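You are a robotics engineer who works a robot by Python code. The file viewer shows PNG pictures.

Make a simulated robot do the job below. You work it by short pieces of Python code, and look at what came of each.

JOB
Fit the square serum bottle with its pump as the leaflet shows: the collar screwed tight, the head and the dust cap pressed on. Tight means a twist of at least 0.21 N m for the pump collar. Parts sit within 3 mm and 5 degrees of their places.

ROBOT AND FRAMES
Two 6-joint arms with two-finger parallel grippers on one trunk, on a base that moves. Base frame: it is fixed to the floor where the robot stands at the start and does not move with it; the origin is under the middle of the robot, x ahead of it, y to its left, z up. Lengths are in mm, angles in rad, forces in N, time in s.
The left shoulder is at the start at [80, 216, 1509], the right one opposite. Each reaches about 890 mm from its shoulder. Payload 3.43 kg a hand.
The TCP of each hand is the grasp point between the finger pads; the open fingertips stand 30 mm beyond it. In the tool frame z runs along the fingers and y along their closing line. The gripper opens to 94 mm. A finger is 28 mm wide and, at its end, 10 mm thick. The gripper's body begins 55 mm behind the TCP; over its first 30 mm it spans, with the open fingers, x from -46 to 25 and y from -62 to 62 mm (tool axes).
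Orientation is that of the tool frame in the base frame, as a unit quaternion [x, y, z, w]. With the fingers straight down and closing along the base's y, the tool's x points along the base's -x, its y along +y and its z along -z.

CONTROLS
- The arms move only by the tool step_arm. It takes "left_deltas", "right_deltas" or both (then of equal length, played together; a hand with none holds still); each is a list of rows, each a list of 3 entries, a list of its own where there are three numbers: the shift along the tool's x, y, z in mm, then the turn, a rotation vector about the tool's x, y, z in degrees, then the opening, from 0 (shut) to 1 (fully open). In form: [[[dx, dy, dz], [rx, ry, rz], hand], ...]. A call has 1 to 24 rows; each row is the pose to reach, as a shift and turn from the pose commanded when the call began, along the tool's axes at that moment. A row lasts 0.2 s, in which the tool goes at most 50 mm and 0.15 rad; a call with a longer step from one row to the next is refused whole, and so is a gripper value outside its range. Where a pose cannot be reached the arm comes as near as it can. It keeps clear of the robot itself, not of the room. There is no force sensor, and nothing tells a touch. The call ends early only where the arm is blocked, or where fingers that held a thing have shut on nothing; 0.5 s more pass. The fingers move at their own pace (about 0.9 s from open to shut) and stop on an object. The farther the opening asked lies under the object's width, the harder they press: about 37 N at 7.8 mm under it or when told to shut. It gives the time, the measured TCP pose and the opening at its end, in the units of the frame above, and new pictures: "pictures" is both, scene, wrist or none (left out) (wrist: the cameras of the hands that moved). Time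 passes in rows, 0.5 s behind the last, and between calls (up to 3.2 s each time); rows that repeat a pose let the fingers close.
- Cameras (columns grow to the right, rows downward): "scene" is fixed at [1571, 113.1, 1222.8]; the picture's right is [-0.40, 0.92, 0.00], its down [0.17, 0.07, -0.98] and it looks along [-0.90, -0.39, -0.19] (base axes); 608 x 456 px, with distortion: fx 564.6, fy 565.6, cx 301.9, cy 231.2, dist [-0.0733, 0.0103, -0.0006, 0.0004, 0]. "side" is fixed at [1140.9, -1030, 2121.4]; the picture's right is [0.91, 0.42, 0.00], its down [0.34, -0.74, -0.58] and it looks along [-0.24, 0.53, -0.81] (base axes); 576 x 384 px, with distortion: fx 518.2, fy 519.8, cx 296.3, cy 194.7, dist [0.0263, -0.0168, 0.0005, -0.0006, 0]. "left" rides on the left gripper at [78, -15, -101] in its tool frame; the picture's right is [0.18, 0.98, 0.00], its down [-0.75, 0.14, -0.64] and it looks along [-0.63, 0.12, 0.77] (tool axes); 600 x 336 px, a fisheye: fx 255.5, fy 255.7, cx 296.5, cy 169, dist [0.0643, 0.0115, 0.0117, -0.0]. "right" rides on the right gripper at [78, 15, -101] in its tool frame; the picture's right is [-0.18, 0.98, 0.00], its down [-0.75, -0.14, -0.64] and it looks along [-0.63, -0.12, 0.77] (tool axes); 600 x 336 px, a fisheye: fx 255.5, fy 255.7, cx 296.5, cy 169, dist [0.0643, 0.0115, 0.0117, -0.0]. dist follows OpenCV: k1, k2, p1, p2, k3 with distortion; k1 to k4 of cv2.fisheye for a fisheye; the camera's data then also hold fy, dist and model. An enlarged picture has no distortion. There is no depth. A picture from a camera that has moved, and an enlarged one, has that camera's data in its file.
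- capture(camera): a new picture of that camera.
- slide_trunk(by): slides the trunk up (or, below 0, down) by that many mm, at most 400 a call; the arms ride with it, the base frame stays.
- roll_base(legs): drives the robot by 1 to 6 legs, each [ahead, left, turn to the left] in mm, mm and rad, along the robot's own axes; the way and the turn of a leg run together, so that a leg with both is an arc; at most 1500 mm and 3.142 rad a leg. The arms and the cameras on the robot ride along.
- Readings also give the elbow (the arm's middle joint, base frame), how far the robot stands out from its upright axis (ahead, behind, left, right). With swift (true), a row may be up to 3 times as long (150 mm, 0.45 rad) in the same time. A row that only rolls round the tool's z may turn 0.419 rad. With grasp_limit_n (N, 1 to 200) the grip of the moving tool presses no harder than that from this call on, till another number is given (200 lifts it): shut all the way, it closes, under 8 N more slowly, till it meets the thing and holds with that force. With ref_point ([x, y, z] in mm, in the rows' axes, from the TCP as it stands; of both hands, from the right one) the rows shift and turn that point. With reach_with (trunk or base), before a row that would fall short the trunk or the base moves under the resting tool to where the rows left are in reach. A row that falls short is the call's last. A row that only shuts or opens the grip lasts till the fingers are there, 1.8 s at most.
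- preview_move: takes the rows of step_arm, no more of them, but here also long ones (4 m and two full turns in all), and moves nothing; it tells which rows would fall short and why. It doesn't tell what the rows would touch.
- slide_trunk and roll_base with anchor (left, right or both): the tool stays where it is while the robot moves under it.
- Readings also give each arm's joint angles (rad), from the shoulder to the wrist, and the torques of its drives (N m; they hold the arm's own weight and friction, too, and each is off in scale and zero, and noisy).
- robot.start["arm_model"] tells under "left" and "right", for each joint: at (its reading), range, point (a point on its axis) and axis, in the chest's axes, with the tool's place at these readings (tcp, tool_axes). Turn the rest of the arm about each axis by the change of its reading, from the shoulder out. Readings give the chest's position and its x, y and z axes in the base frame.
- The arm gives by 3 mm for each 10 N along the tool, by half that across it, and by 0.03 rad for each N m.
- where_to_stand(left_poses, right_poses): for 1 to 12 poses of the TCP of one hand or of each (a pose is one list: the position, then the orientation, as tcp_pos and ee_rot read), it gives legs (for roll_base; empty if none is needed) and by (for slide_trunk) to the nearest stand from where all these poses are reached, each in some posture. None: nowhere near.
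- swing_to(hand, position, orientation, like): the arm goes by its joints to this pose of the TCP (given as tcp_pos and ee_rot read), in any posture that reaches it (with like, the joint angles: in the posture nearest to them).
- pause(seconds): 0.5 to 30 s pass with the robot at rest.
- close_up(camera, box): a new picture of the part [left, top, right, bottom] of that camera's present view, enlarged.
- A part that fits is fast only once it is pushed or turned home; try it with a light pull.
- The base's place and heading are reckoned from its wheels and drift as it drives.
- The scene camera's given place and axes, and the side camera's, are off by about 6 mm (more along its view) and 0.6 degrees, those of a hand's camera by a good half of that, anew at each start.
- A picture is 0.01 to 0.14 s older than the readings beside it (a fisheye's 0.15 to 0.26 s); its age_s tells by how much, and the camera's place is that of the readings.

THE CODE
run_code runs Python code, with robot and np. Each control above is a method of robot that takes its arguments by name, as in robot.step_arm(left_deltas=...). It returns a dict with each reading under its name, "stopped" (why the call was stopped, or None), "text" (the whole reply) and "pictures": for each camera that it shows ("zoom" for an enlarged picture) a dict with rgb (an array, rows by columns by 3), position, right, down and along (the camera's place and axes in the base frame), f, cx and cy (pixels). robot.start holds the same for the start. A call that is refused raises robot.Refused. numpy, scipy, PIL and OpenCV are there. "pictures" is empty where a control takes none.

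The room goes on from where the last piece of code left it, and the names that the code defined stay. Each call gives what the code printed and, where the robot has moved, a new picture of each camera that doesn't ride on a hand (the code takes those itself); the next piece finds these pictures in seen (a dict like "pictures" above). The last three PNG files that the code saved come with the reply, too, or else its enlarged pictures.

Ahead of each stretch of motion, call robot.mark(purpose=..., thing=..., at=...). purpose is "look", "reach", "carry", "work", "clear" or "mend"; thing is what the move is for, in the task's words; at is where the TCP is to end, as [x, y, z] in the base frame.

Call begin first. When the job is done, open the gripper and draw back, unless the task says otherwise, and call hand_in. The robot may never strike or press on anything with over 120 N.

Request:
begin()

```text
The code runs in /workdir/runs/start0.
t: 0.0
left_tcp_pos: [627.8, 74.6, 1141.9]
left_ee_rot: [0.0, 1.0, 0.0, 0.0]
left_opening: 94.1
left_joint angles: [-0.251, 0.693, 0.0, 1.29, 0.0, -1.983, 0.25]
left_joint torques: [-0.17, 25.42, -0.39, 3.52, 0.11, 0.0, 0.07]
left_elbow: [330.8, 151.2, 1254.0]
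right_tcp_pos: [449.0, -296.2, 999.7]
right_ee_rot: [0.0, 1.0, 0.0, 0.0]
right_opening: 94.0
right_joint angles: [0.213, 0.072, 0.0, 1.787, 0.0, -1.861, -0.213]
right_joint torques: [0.56, 9.39, 0.71, 6.28, -0.19, -0.04, -0.12]
right_elbow: [142.4, -228.5, 1151.3]
trunk travel left (down, up): [-840.0, 0.0]
robot x, y, heading: [0.4, -0.5, 0.004]
stands out: [676.0, 332.0, 304.0, 358.0]
chest position: [-0.3, -1.1, 1508.2]
chest axes: [[1.0, 0.0, -0.0003], [0.0, 1.0, 0.0], [0.0003, 0.0, 1.0]]
at 0 s; pictures: scene, side
```

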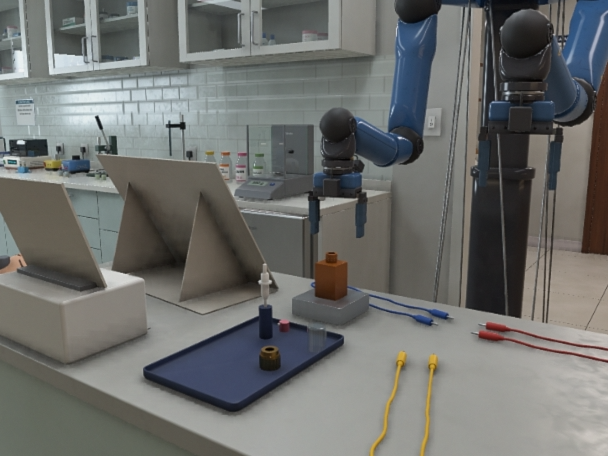

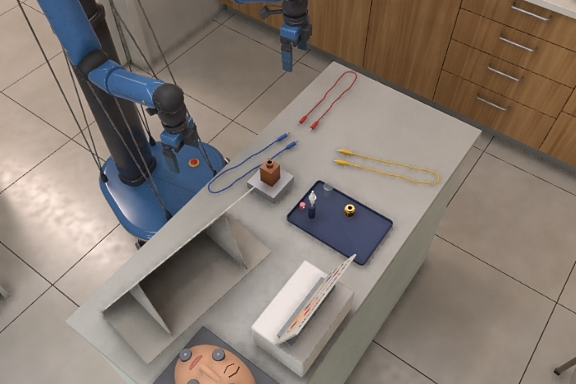

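```python
from PIL import Image
import json
print(robot.start.keys())
print(robot.start['arm_model'])
def save(p,name,s=1):
    im=Image.fromarray(p['rgb'])
    if s!=1: im=im.resize((int(im.width*s),int(im.height*s)),Image.LANCZOS)
    im.save(name)
r=robot.capture(camera='right');print(r['text']);pr=r['pictures']['right'];save(pr,'right.png',2)
r=robot.capture(camera='left');pl=r['pictures']['left'];save(pl,'left.png',2)
r=robot.close_up(camera='scene',box=[220,235,380,385]);z0=r['pictures']['zoom'];save(z0,'z.png');print({k:v for k,v in z0.items() if k!='rgb'},z0['rgb'].shape)
print({k:v for k,v in pr.items() if k!='rgb'})
```

```text
dict_keys(['stopped', 'text', 't', 'left_tcp_pos', 'left_ee_rot', 'left_opening', 'left_joint angles', 'left_joint torques', 'left_elbow', 'right_tcp_pos', 'right_ee_rot', 'right_opening', 'right_joint angles', 'right_joint torques', 'right_elbow', 'trunk travel left (down, up)', 'robot x, y, heading', 'stands out', 'chest position', 'chest axes', 'pictures', 'arm_model'])
{'left': {'at': [-0.25063, 0.69307, 0.0, 1.2905, -0.00017, -1.98357, 0.25045], 'range': [[-1.8675, 1.8675], [-1.15192, 2.16421], [0.0, 0.0], [0.03491, 2.56563], [-2.86234, 2.86234], [-2.00713, 2.00713], [-3.00197, 3.00197]], 'point': [[79.6, 215.7, 102.1], [79.6, 215.7, 0.2], [146.9, 198.5, -83.4], [331.6, 151.2, -254.9], [436.1, 124.4, -248.0], [627.8, 75.4, -161.4], [627.8, 75.4, -231.4]], 'axis': [[-0.0003, 0.0, 1.0], [-0.248, -0.9688, 0.0], [0.0, 0.0, 0.0], [-0.248, -0.9688, 0.0], [-0.8873, 0.2271, -0.4013], [-0.2479, -0.9688, -0.0002], [-0.0003, -0.0001, 1.0]], 'slides': [False, False, False, False, False, False, False], 'tcp': [627.8, 75.4, -366.4], 'tool_axes': [[-1.0, 0.0001, -0.0003], [0.0001, 1.0, 0.0001], [0.0003, 0.0001, -1.0]]}, 'right': {'at': [0.21293,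 0.07226, 0.0, 1.78792, 0.0, -1.86017, -0.21293], 'range': [[-1.8675, 1.8675], [-1.15192, 2.16421], [0.0, 0.0], [0.03491, 2.56563], [-2.86234, 2.86234], [-2.00713, 2.00713], [-3.00197, 3.00197]], 'point': [[79.6, -215.6, 102.1], [79.6, -215.6, 0.2], [87.3, -217.2, -108.2], [141.4, -228.9, -358.6], [246.9, -251.7, -365.0], [449.2, -295.4, -303.3], [449.2, -295.4, -373.3]], 'axis': [[0.0003, 0.0, -1.0], [-0.2113, -0.9774, 0.0], [0.0, 0.0, 0.0], [-0.2113, -0.9774, 0.0], [0.9367, -0.2025, 0.2856], [-0.2113, -0.9774, 0.0], [0.0002, -0.0001, -1.0]], 'slides': [False, False, False, False, False, False, False], 'tcp': [449.2, -295.5, -508.3], 'tool_axes': [[-1.0, 0.0, -0.0002], [0.0, 1.0, -0.0001], [0.0002, -0.0001, -1.0]]}}
taken
{'position': array([1571. ,  113.1, 1222.8]), 'right': array([-0.4019,  0.9157,  0.    ]), 'down': array([ 0.1709,  0.075 , -0.9824]), 'along': array([-0.8996, -0.3948, -0.1866]), 'f': 1700.2, 'cx': 309.7, 'cy': -11.5, 'age_s': 0.06} (454, 608, 3)
{'position': array([ 372.5, -280.1, 1100.9]), 'right': array([ 1.874e-01,  9.823e-01, -2.000e-04]), 'down': array([ 0.7532, -0.1436,  0.642 ]), 'along': array([ 0.6306, -0.1204, -0.7667]), 'f': 255.5, 'cx': 296.5, 'cy': 169.0, 'fy': 255.7, 'dist': array([ 0.0643,  0.0115,  0.0117, -0.    ]), 'model': 'fisheye', 'age_s': 0.216}
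at 0 s; pictures: right.png, left.png, z.png
```

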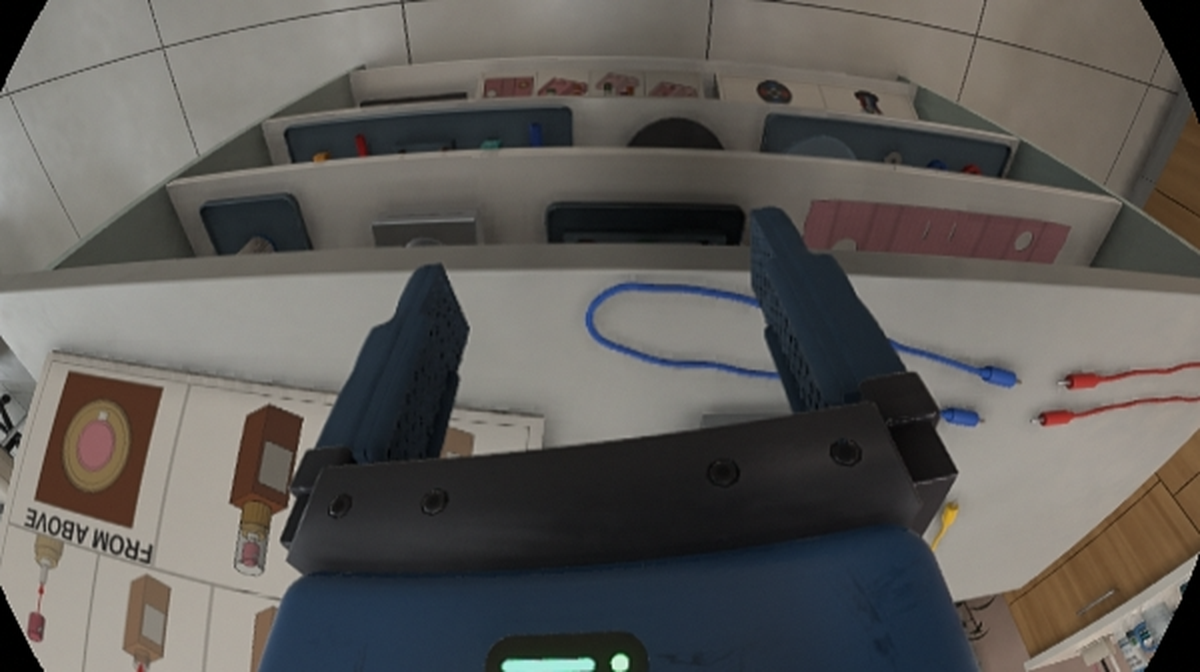

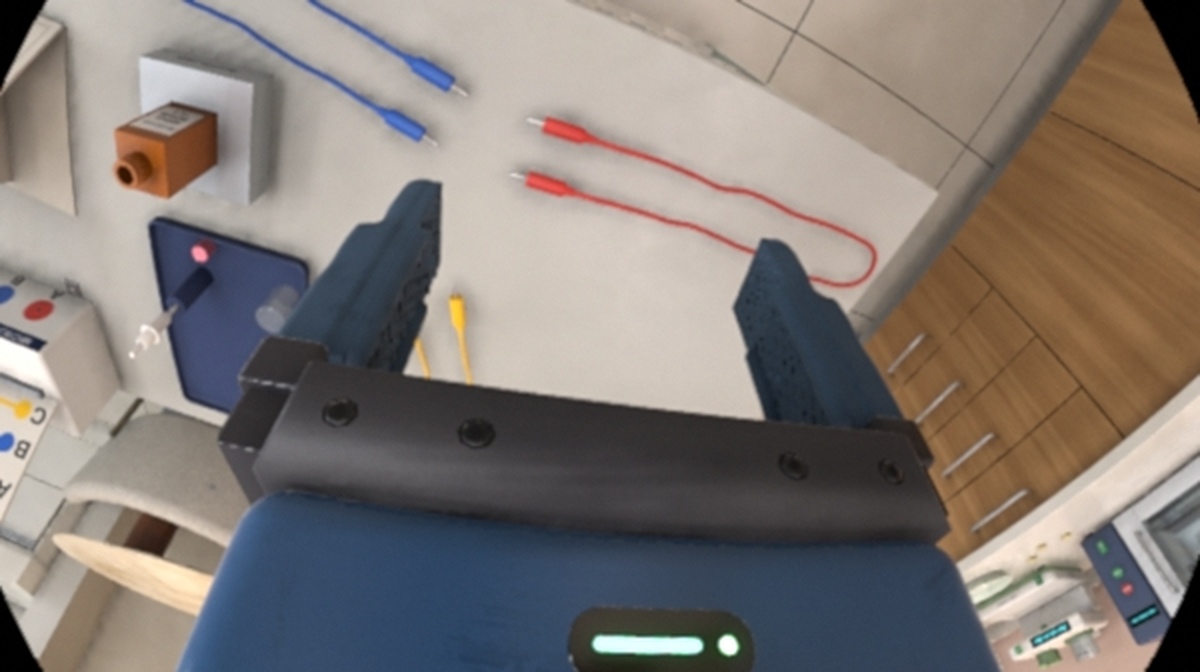

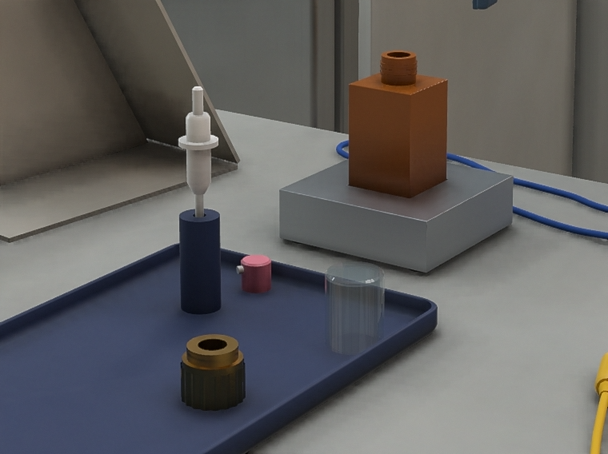

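```python
r=robot.close_up(camera='right',box=[0,160,200,336]);z=r['pictures']['zoom'];Image.fromarray(z['rgb'][::-1,::-1]).resize((z['rgb'].shape[1]*2,z['rgb'].shape[0]*2),Image.LANCZOS).save('a.png');print(z['rgb'].shape)
r=robot.close_up(camera='side',box=[235,140,395,270]);z1=r['pictures']['zoom'];save(z1,'b.png',2)
r=robot.close_up(camera='left',box=[30,10,200,200]);z2=r['pictures']['zoom'];save(z2,'c.png',2)
```

```text
(600, 600, 3)
at 0 s; pictures: a.png, b.png, c.png
```

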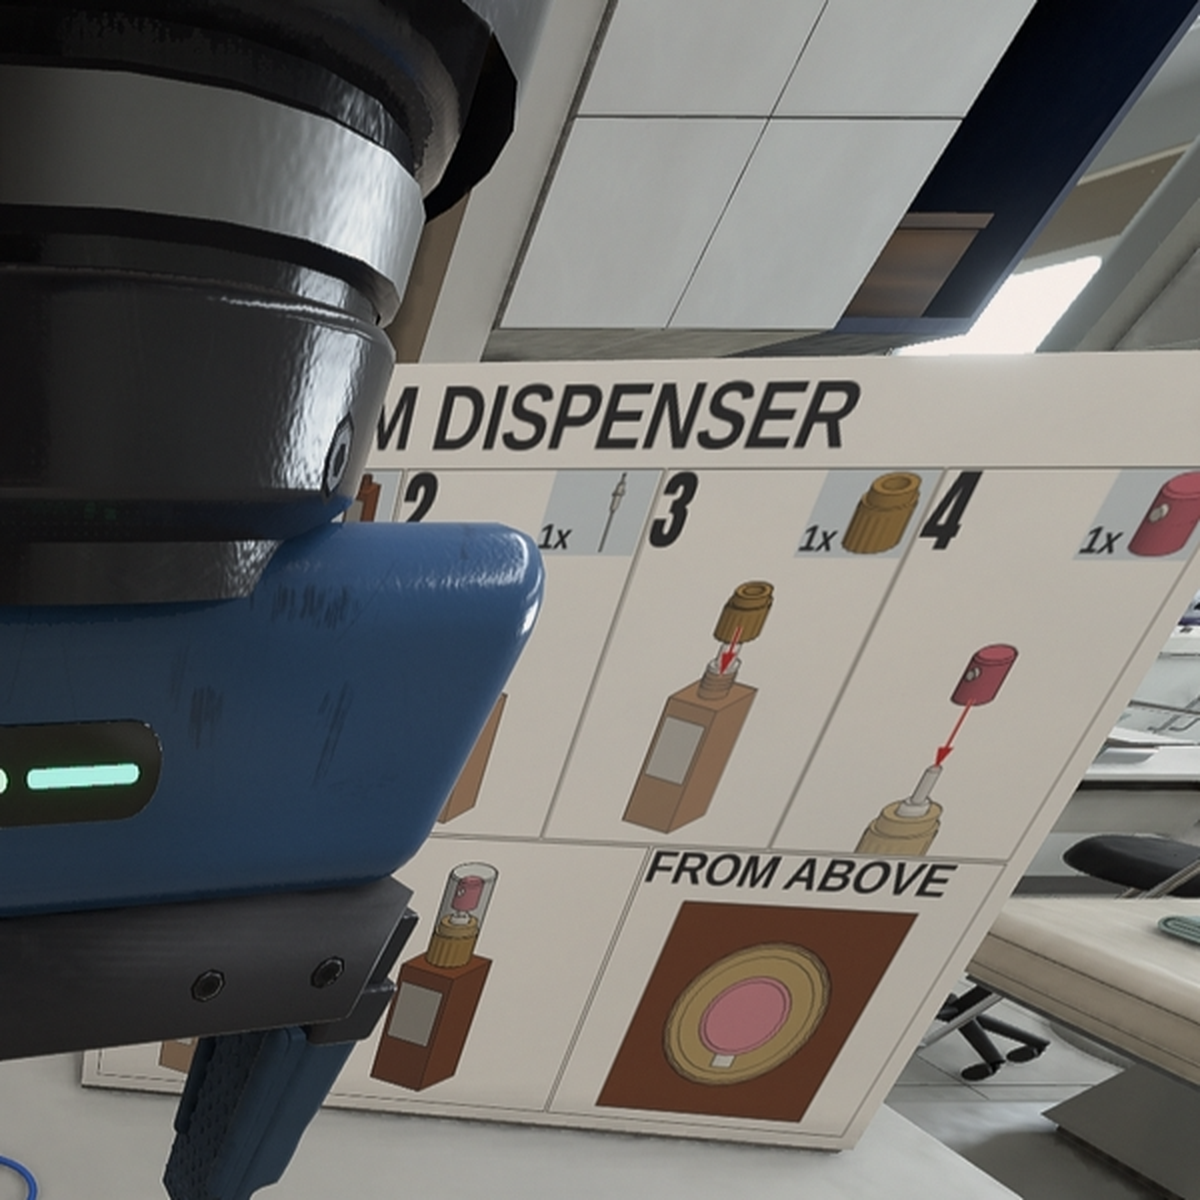

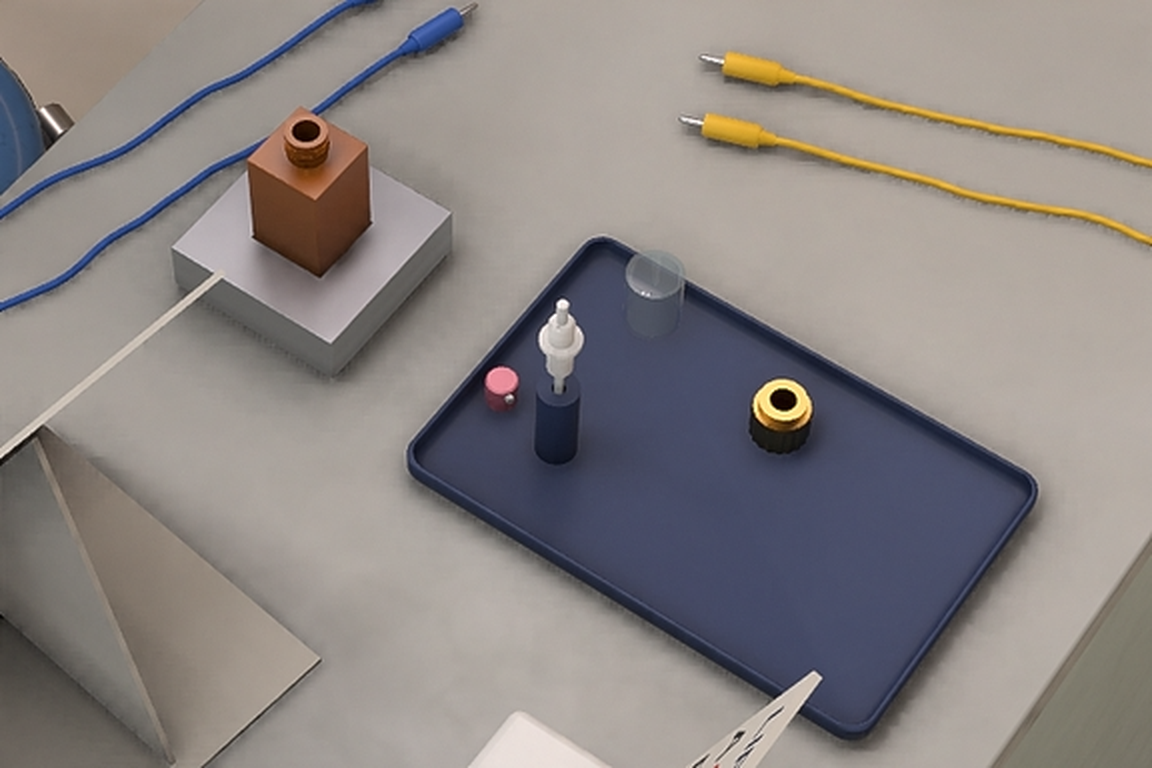

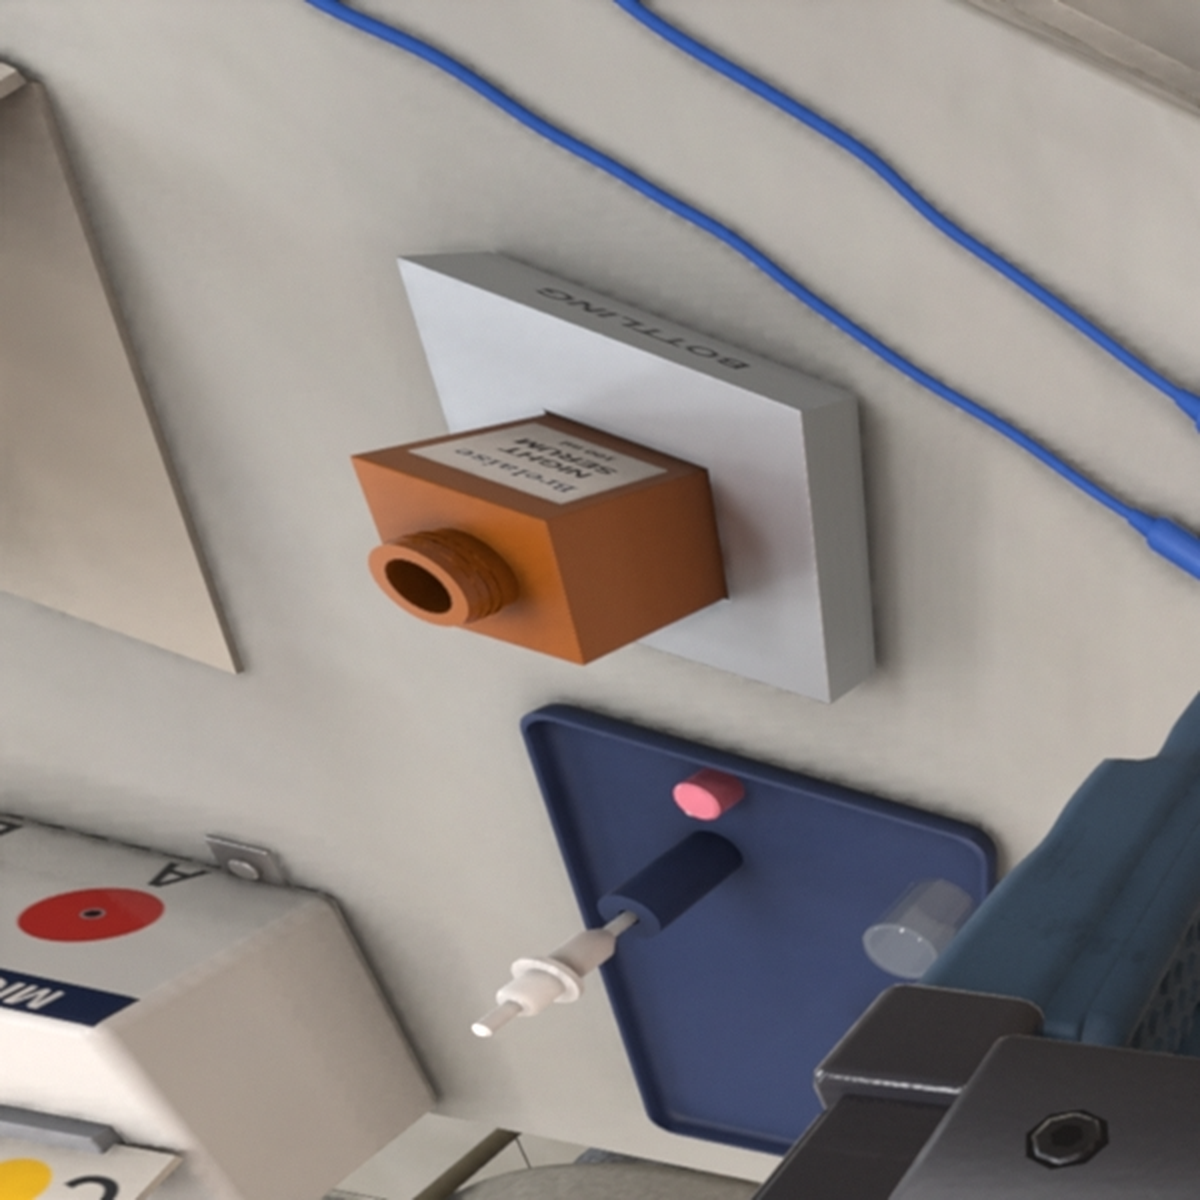

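```python
r=robot.close_up(camera='right',box=[85,185,185,295]);z=r['pictures']['zoom'];Image.fromarray(z['rgb'][::-1,::-1]).resize((z['rgb'].shape[1]*2,z['rgb'].shape[0]*2),Image.LANCZOS).save('a.png');print(z['rgb'].shape)
r=robot.close_up(camera='scene',box=[245,255,345,380]);z3=r['pictures']['zoom'];save(z3,'b.png',2);print({k:v for k,v in z3.items() if k!='rgb'},z3['rgb'].shape)
r=robot.close_up(camera='scene',box=[280,243,380,333]);z4=r['pictures']['zoom'];save(z4,'c.png',2);print({k:v for k,v in z4.items() if k!='rgb'},z4['rgb'].shape)
print({k:v for k,v in z1.items() if k!='rgb'})
print({k:v for k,v in z2.items() if k!='rgb'})
```

```text
(600, 600, 3)
{'position': array([1571. ,  113.1, 1222.8]), 'right': array([-0.4019,  0.9157,  0.    ]), 'down': array([ 0.1709,  0.075 , -0.9824]), 'along': array([-0.8996, -0.3948, -0.1866]), 'f': 2040.7, 'cx': 329.0, 'cy': -85.9, 'age_s': 0.06} (454, 608, 3)
{'position': array([1571. ,  113.1, 1222.8]), 'right': array([-0.4019,  0.9157,  0.    ]), 'down': array([ 0.1709,  0.075 , -0.9824]), 'along': array([-0.8996, -0.3948, -0.1866]), 'f': 2842.1, 'cx': 161.9, 'cy': -59.5, 'age_s': 0.06} (454, 608, 3)
{'position': array([ 1140.9, -1030. ,  2121.4]), 'right': array([0.9081, 0.4187, 0.    ]), 'down': array([ 0.3405, -0.7385, -0.582 ]), 'along': array([-0.2437,  0.5285, -0.8132]), 'f': 1536.1, 'cx': 232.5, 'cy': 161.5, 'age_s': 0.046}
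{'position': array([ 550.2,   61.1, 1241.7]), 'right': array([-0.1843,  0.9829,  0.0011]), 'down': array([0.7543, 0.1407, 0.6413]), 'along': array([ 0.6302,  0.1191, -0.7672]), 'f': 477.0, 'cx': 787.8, 'cy': 494.4, 'age_s': 0.215}
at 0 s; pictures: a.png, b.png, c.png
```

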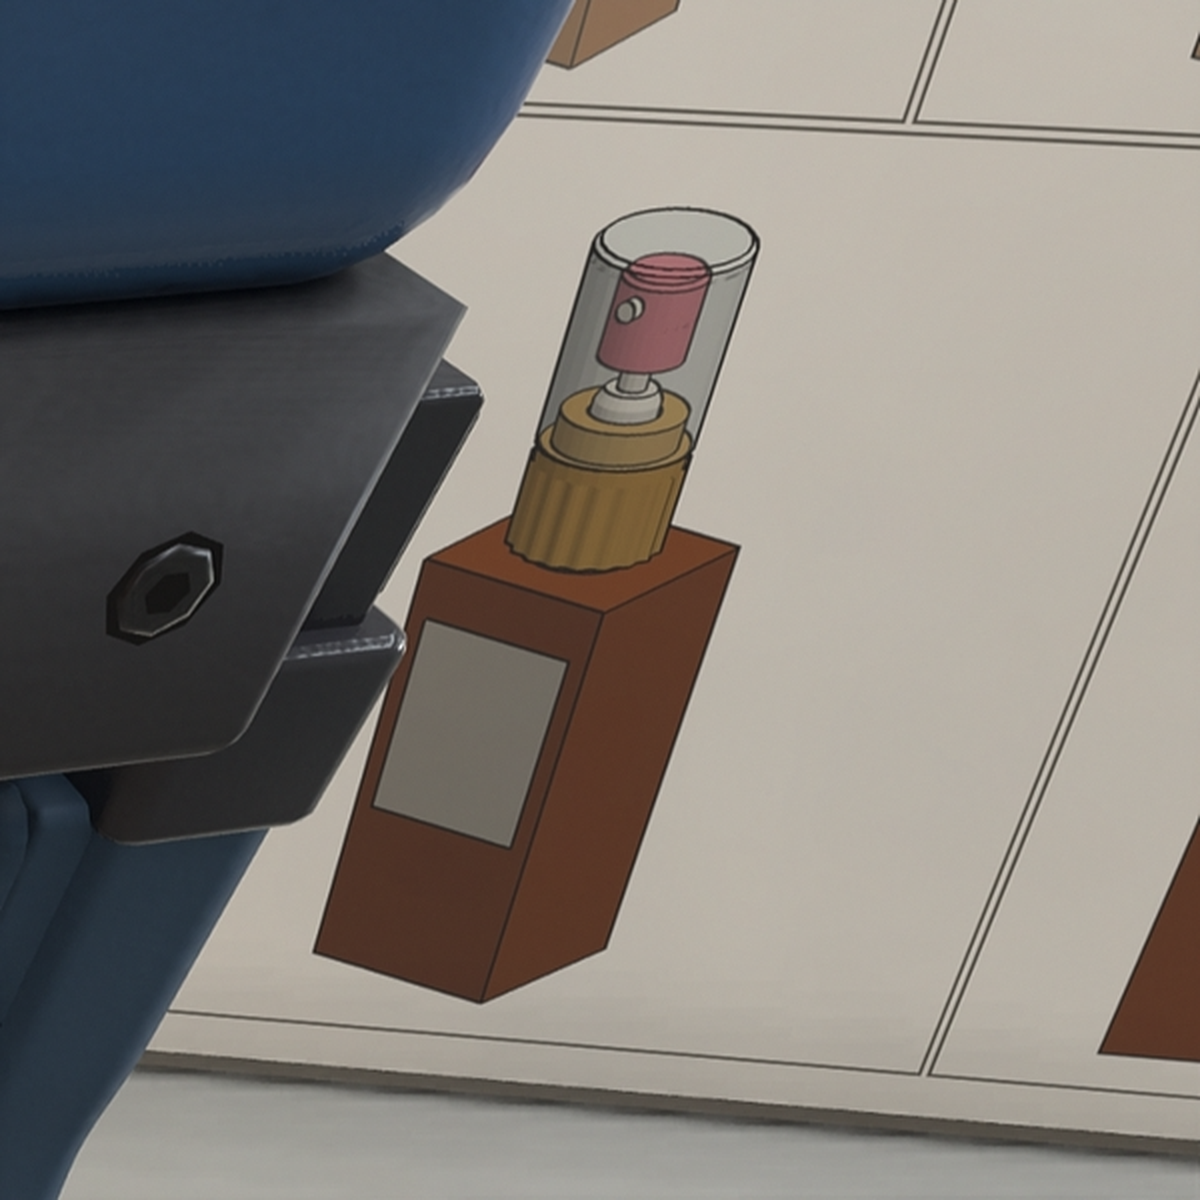

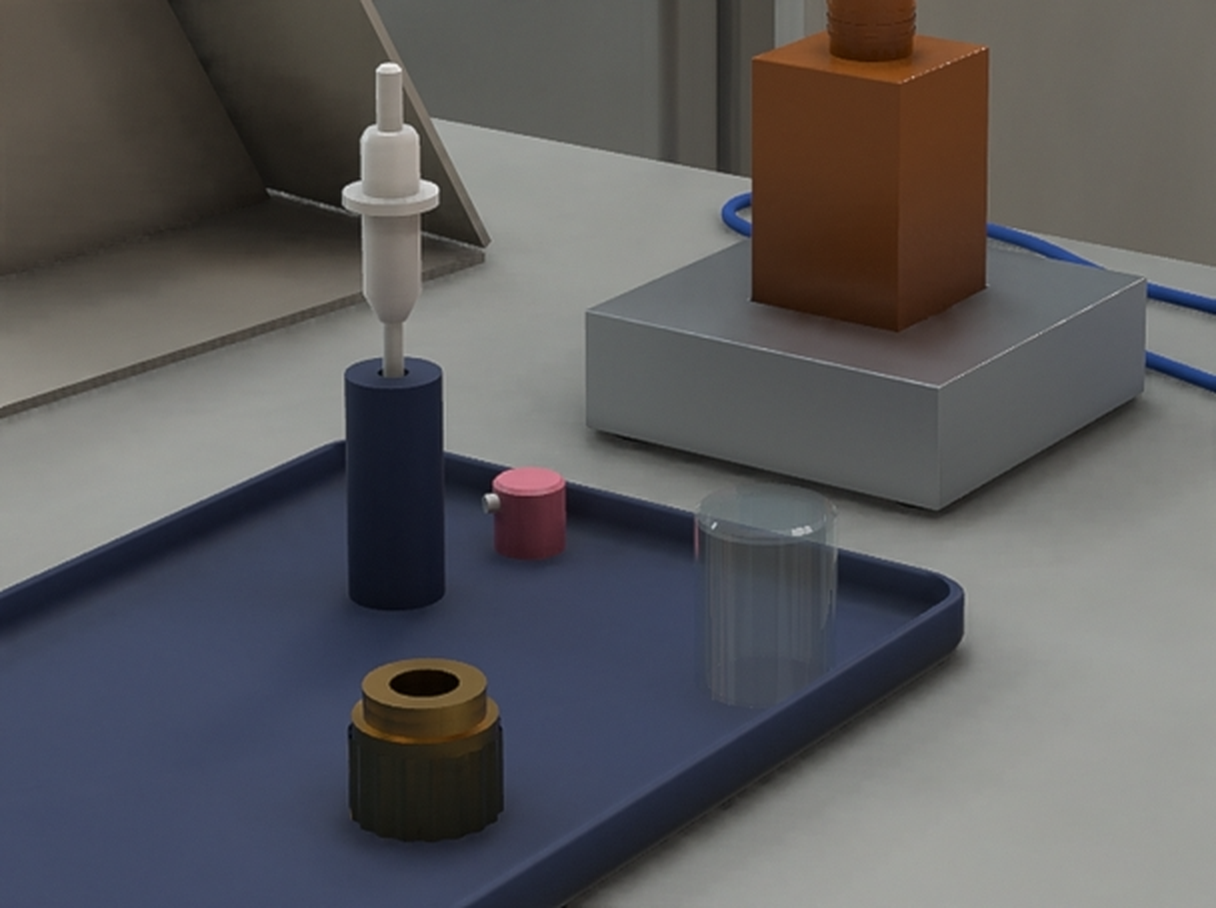

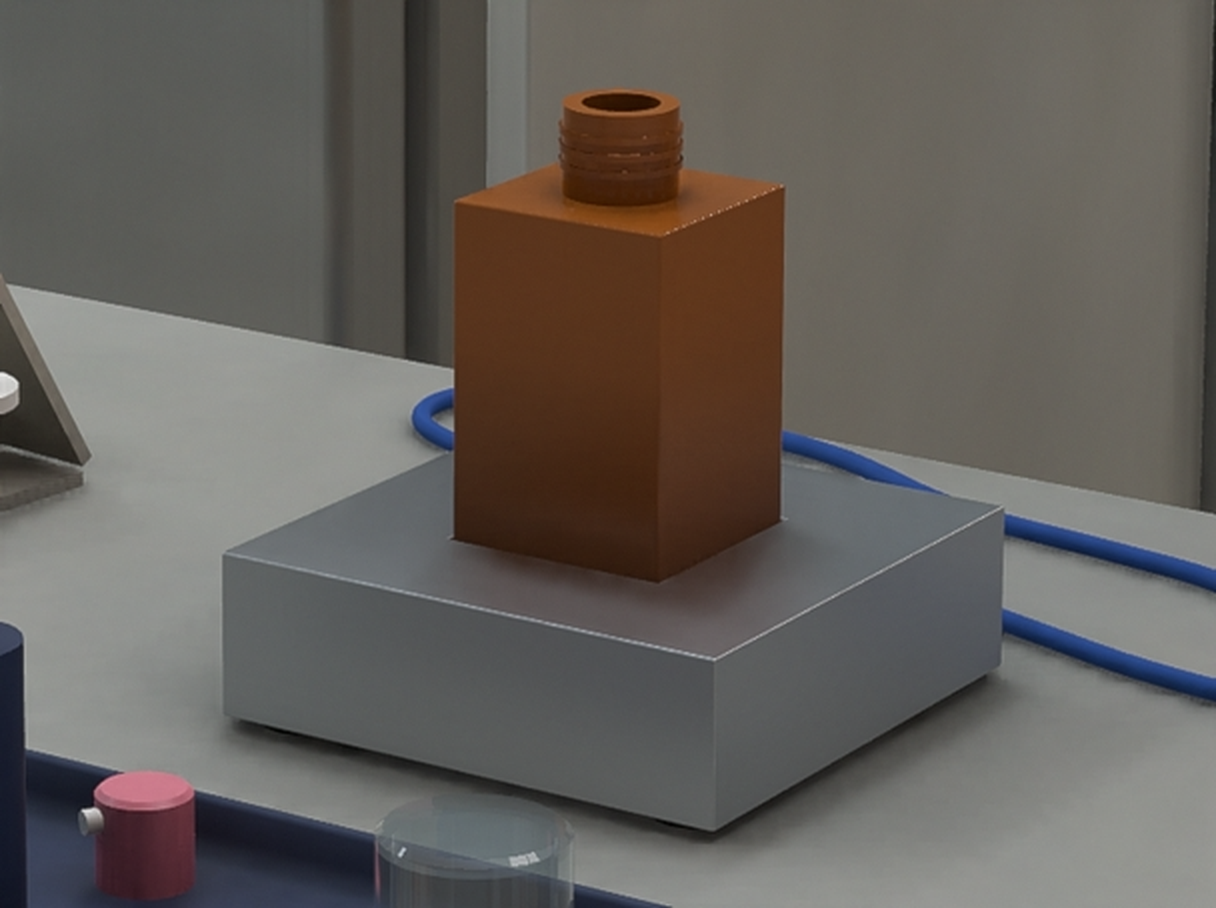

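```python
from scipy.spatial.transform import Rotation as Rot
from scipy.optimize import least_squares
def ray(p,uv,s=2):
    u=(uv[0]+0.5)/s-0.5; v=(uv[1]+0.5)/s-0.5
    d=p['along']+p['right']*(u-p['cx'])/p['f']+p['down']*(v-p['cy'])/p['f']
    return np.array(p['position'],float),d/np.linalg.norm(d)
def proj(p,X,s=2):
    d=np.asarray(X,float)-p['position']; z=d@p['along']
    return (np.stack([p['cx']+p['f']*(d@p['right'])/z,p['cy']+p['f']*(d@p['down'])/z],-1)+0.5)*s-0.5
def tri(obs):
    A=np.zeros((3,3));b=np.zeros(3);R=[]
    for o in obs:
        c,d=ray(*o);M=np.eye(3)-np.outer(d,d);A+=M;b+=M@c;R.append((c,M))
    X=np.linalg.solve(A,b)
    return X.round(1),[round(float(np.linalg.norm(M@(X-c))),1) for c,M in R]
F={'neck':[(z4,(621,102)),(z1,(306,130)),(z2,(419,584))],
'b_fr':[(z4,(455,202)),(z1,(316,199))],
'b_fl':[(z4,(662,236)),(z1,(369,146)),(z2,(583,664))],
'b_nl':[(z4,(785,186)),(z1,(303,107)),(z2,(547,519))],
'b_nr':[(z1,(248,158)),(z2,(352,457))],
'n_fr':[(z4,(224,553)),(z1,(331,343))],
'n_fl':[(z4,(716,659)),(z1,(452,213)),(z2,(830,702))],
'n_nl':[(z4,(1004,508)),(z2,(802,410))],
'n_nr':[(z1,(172,248)),(z2,(398,258))],
'n_flb':[(z4,(714,831)),(z2,(875,665))],
'pump':[(z3,(389,67)),(z1,(562,304)),(z2,(481,1029))],
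'stand':[(z3,(393,373)),(z1,(558,389)),(z2,(628,916))],
'head':[(z3,(529,480)),(z1,(502,379)),(z2,(697,799))],
'collar':[(z3,(425,682)),(z1,(783,399))],
'cap':[(z3,(765,510)),(z1,(655,274)),(z2,(899,950))],
}
for k,o in F.items(): print(k,*tri(o))
```

```text
neck [ 682.2 -220.6  993.7] [10.4, 6.2, 8.2]
b_fr [ 702.5 -248.9  984.6] [6.1, 6.1]
b_fl [ 706.7 -204.4  977.4] [10.4, 7.0, 7.9]
b_nl [ 666.7 -196.   977.4] [10.8, 7.3, 8.4]
b_nr [ 659.  -235.4  967.8] [0.5, 0.5]
n_fr [ 724.2 -282.8  924.3] [6.4, 6.4]
n_fl [ 739.7 -181.9  917.1] [10.0, 7.6, 7.9]
n_nl [ 640.4 -158.1  923.3] [7.6, 7.6]
n_nr [ 625.  -259.2  905.8] [0.4, 0.4]
n_flb [ 733.5 -178.6  891.9] [7.3, 7.3]
pump [ 837.  -271.2 1005.2] [9.8, 5.7, 7.4]
stand [ 836.5 -271.4  938.5] [9.5, 6.4, 7.2]
head [ 800.4 -255.9  904.5] [9.9, 6.7, 7.9]
collar [ 931.6 -220.5  920.1] [5.9, 5.9]
cap [ 847.8 -180.8  924.9] [9.6, 7.1, 7.5]
at 0 s; pictures: none, as the robot has not moved
```

```python
def zoom(cam,box,name=None,s=2):
    r=robot.close_up(camera=cam,box=[int(round(b)) for b in box]);z=r['pictures']['zoom'];z['cam']=cam
    if name: save(z,name,s)
    return z
z1['cam']='side';z2['cam']='left';z3['cam']='scene';z4['cam']='scene'
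g1=zoom('scene',[290,165,390,245],'a.png')
g2=zoom('scene',[455,95,585,200],'b.png')
g3=zoom('side',[135,115,231,179],'c.png')
```

```text
at 0 s; pictures: a.png, b.png, c.png
```

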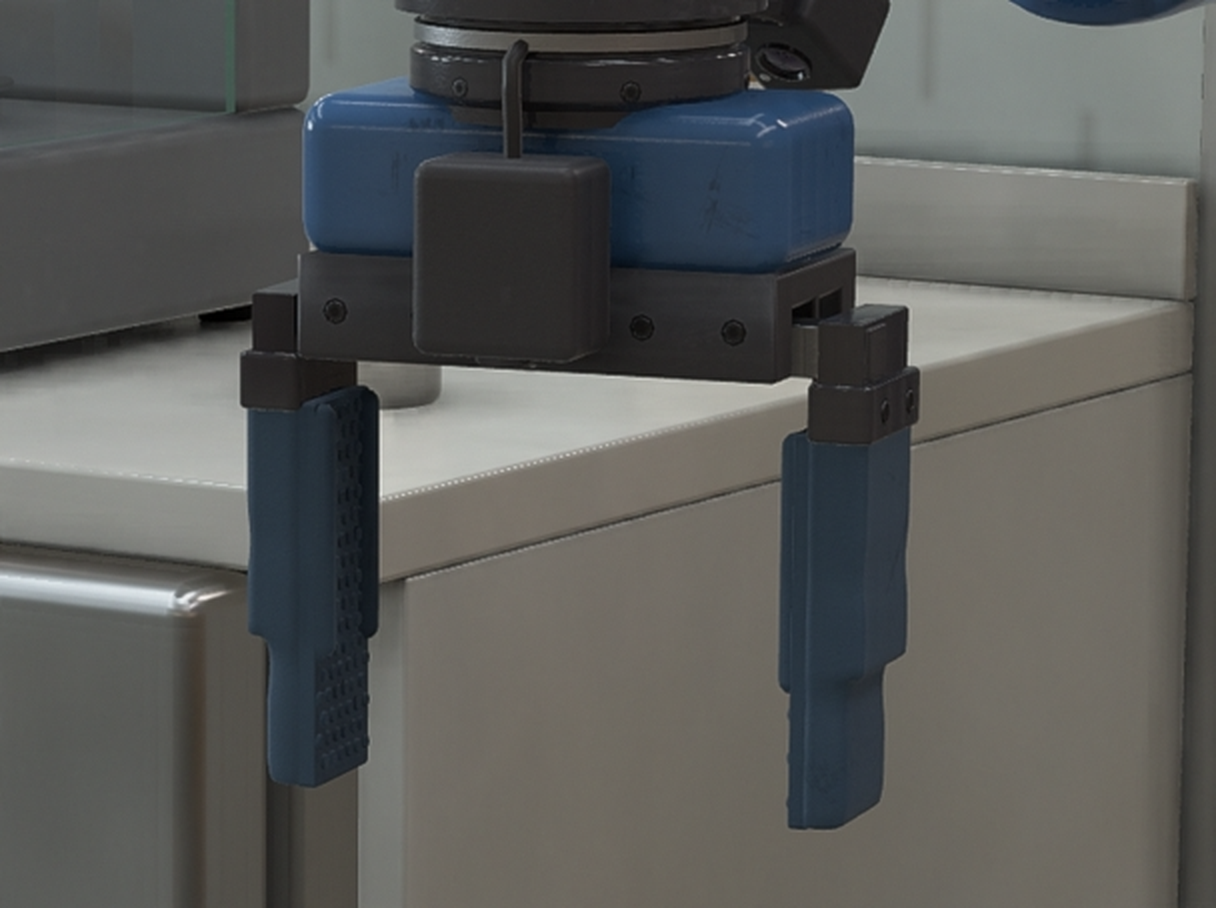

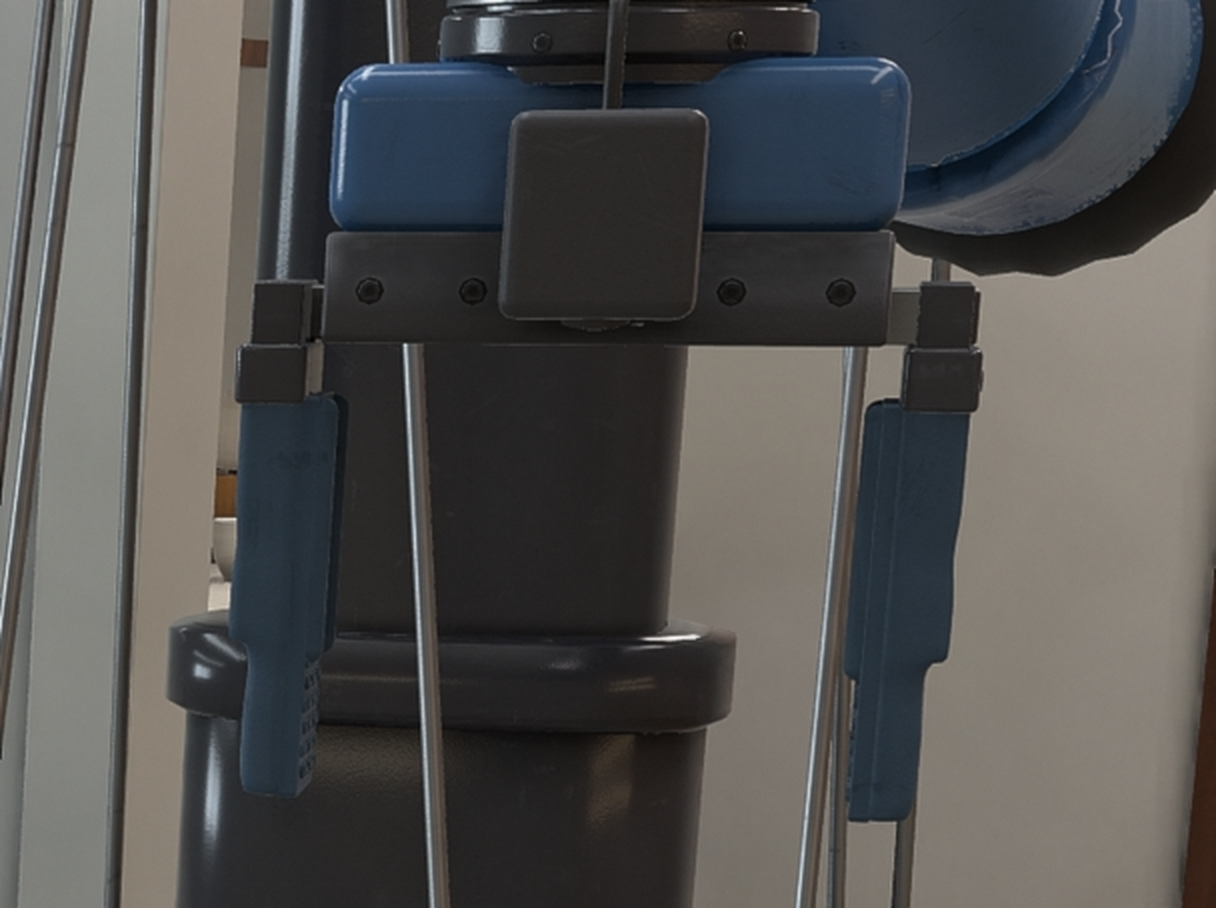

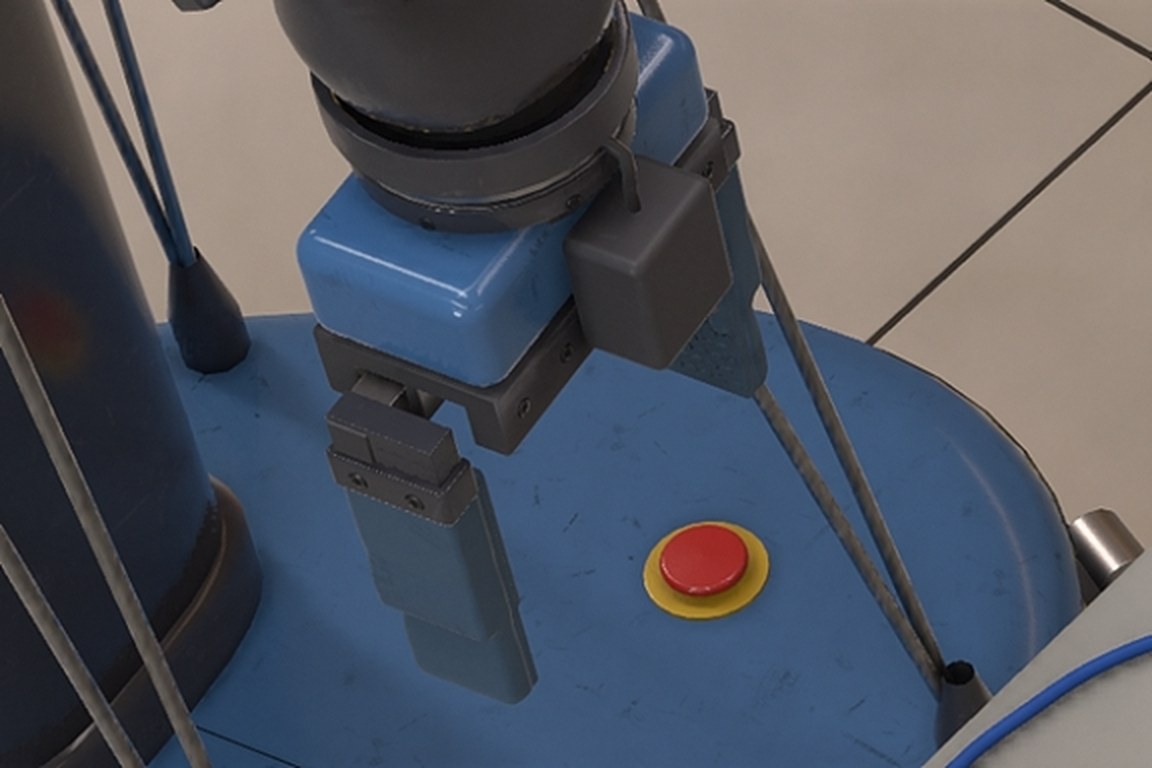

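```python
g4=zoom('side',[247,15,343,79],'a.png')
g5=zoom('left',[150,60,450,250],'b.png')
g6=zoom('right',[150,60,450,250],'c.png')
for g in (g5,g6): print({k:v for k,v in g.items() if k!='rgb'})
```

```text
{'position': array([ 550.2,   61.1, 1241.7]), 'right': array([-0.1843,  0.9829,  0.0011]), 'down': array([0.7543, 0.1407, 0.6413]), 'along': array([ 0.6302,  0.1191, -0.7672]), 'f': 439.6, 'cx': 291.4, 'cy': 329.9, 'age_s': 0.215, 'cam': 'left'}
{'position': array([ 372.5, -280.1, 1100.9]), 'right': array([ 1.874e-01,  9.823e-01, -2.000e-04]), 'down': array([ 0.7532, -0.1436,  0.642 ]), 'along': array([ 0.6306, -0.1204, -0.7667]), 'f': 439.6, 'cx': 291.4, 'cy': 329.9, 'age_s': 0.216, 'cam': 'right'}
at 0 s; pictures: a.png, b.png, c.png
```

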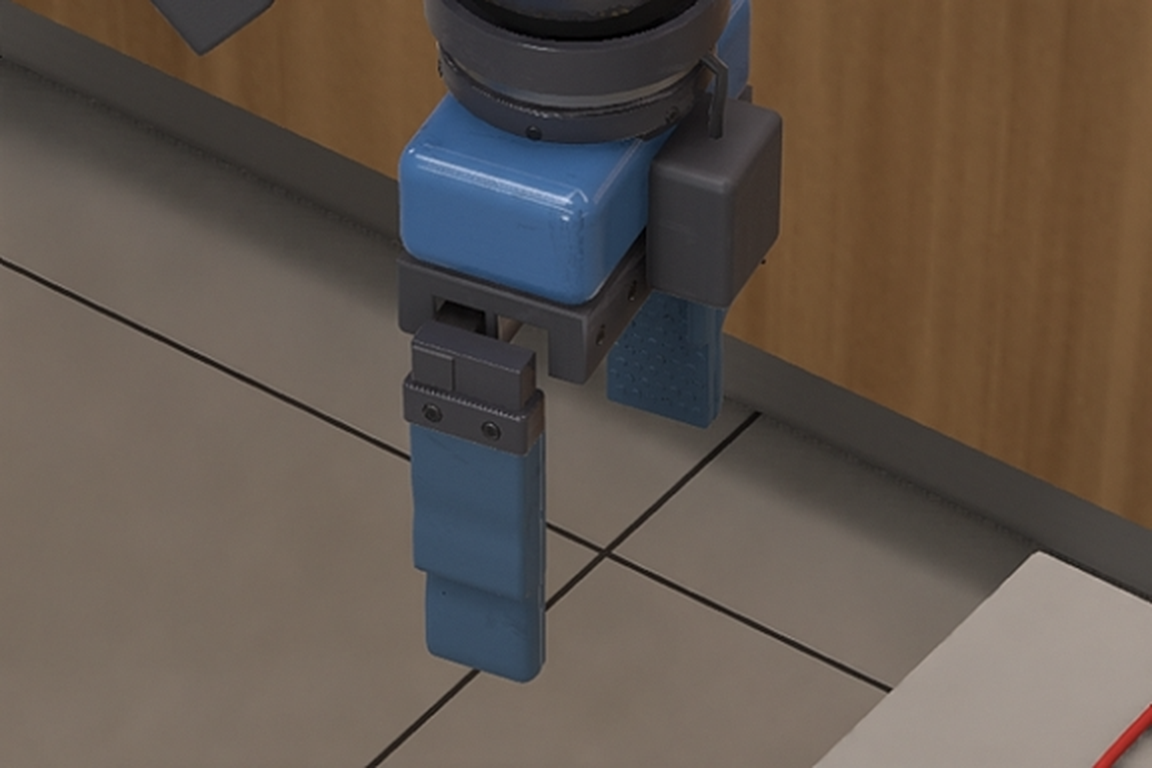

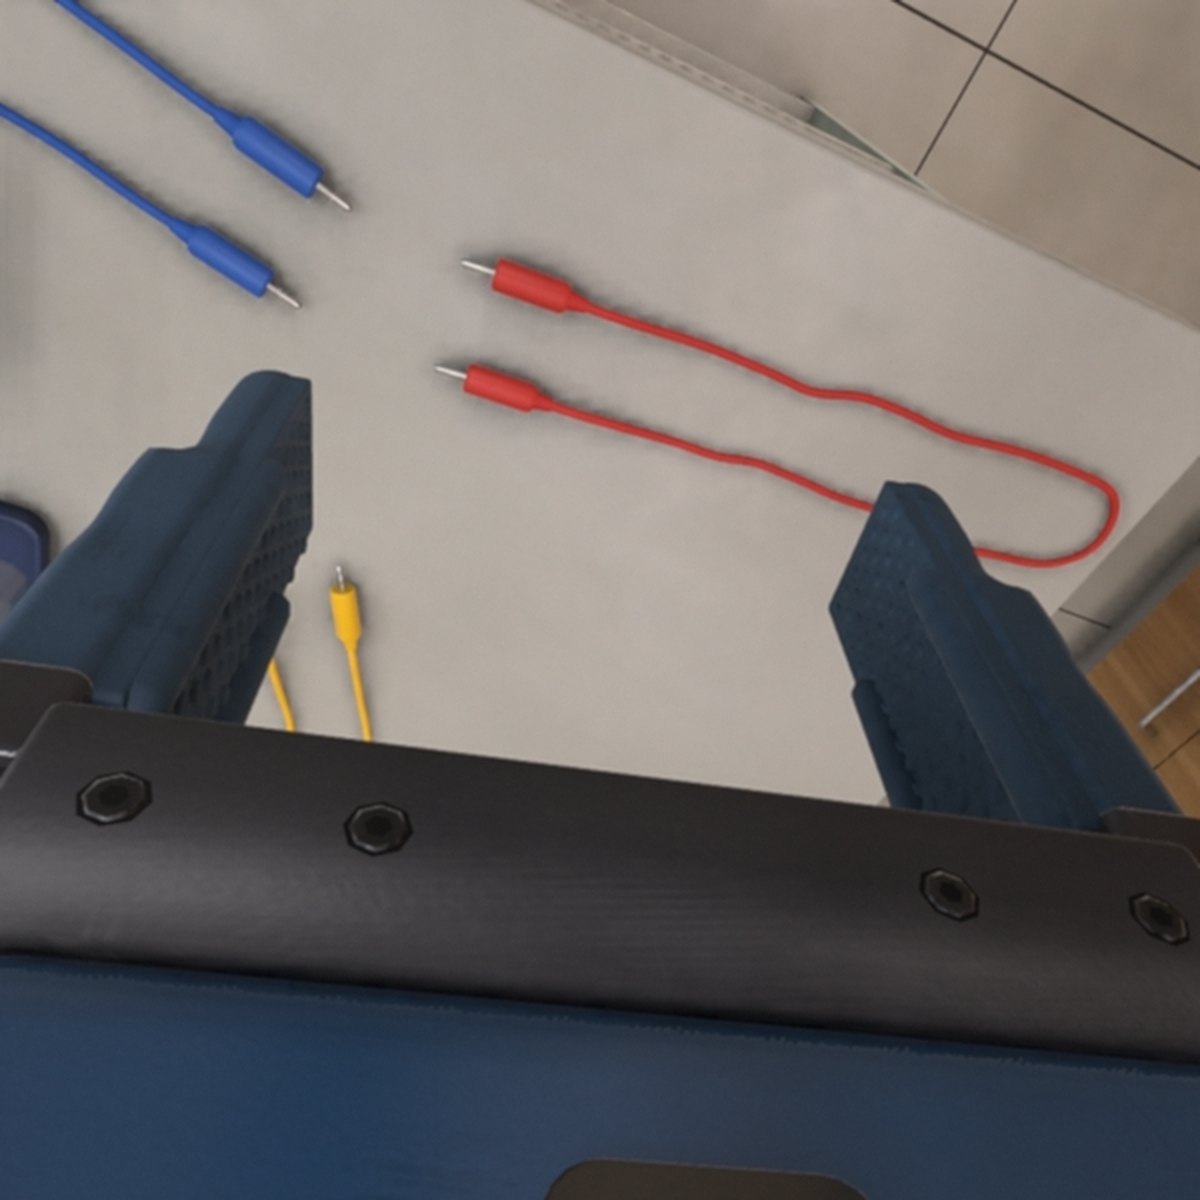

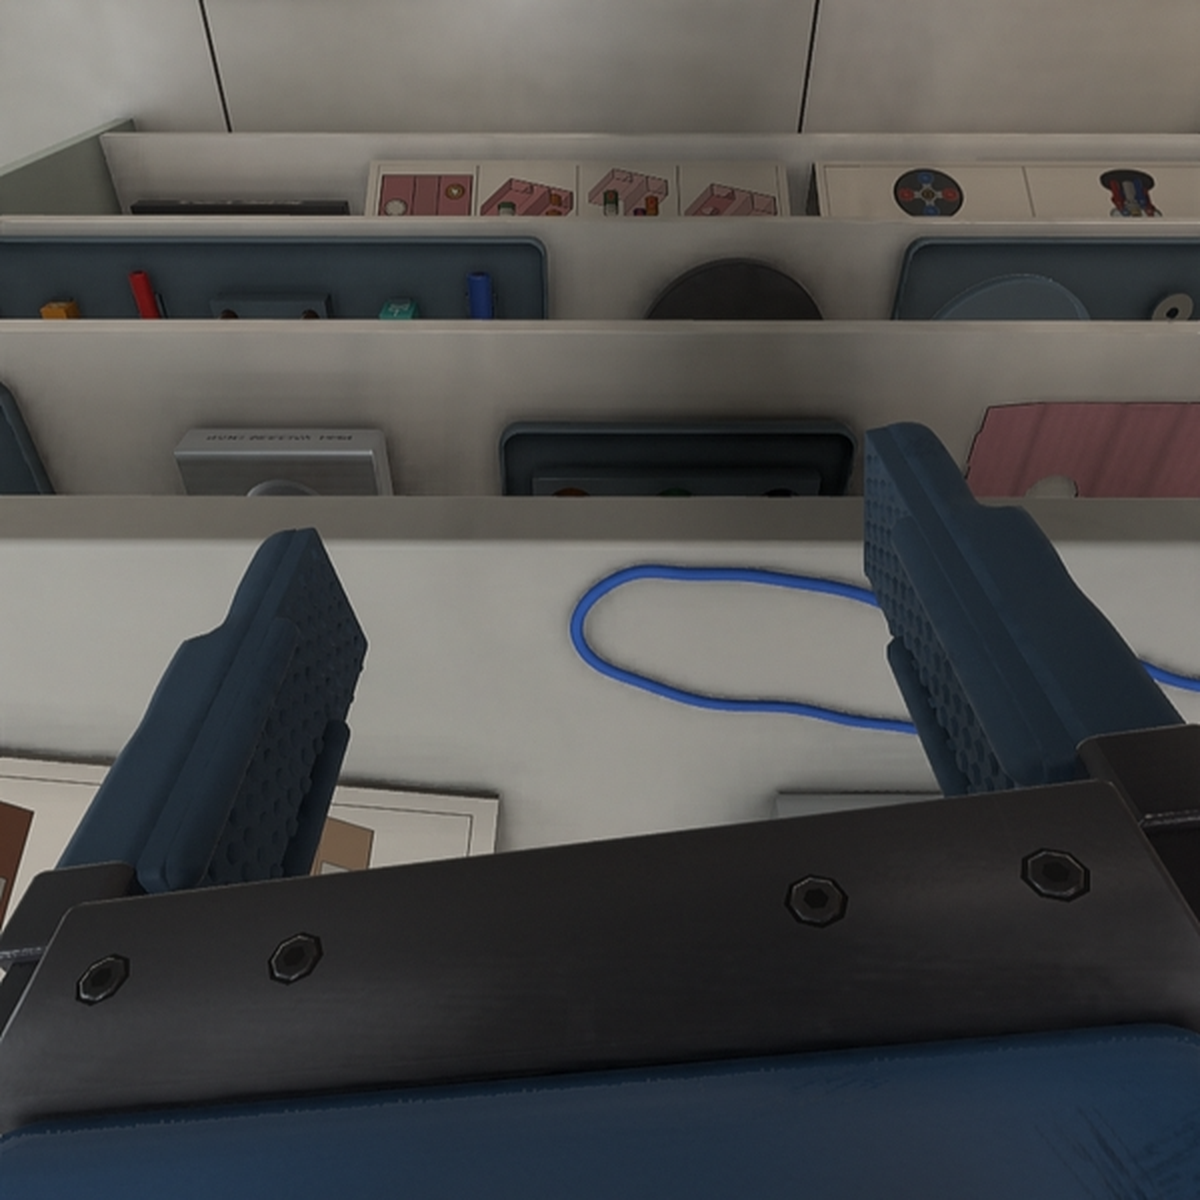

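```python
h1=zoom('scene',[390,290,510,380],'a.png')
h2=zoom('side',[260,105,365,175],'b.png')
h3=zoom('right',[465,160,565,270],'c.png')
```

```text
at 0 s; pictures: a.png, b.png, c.png
```

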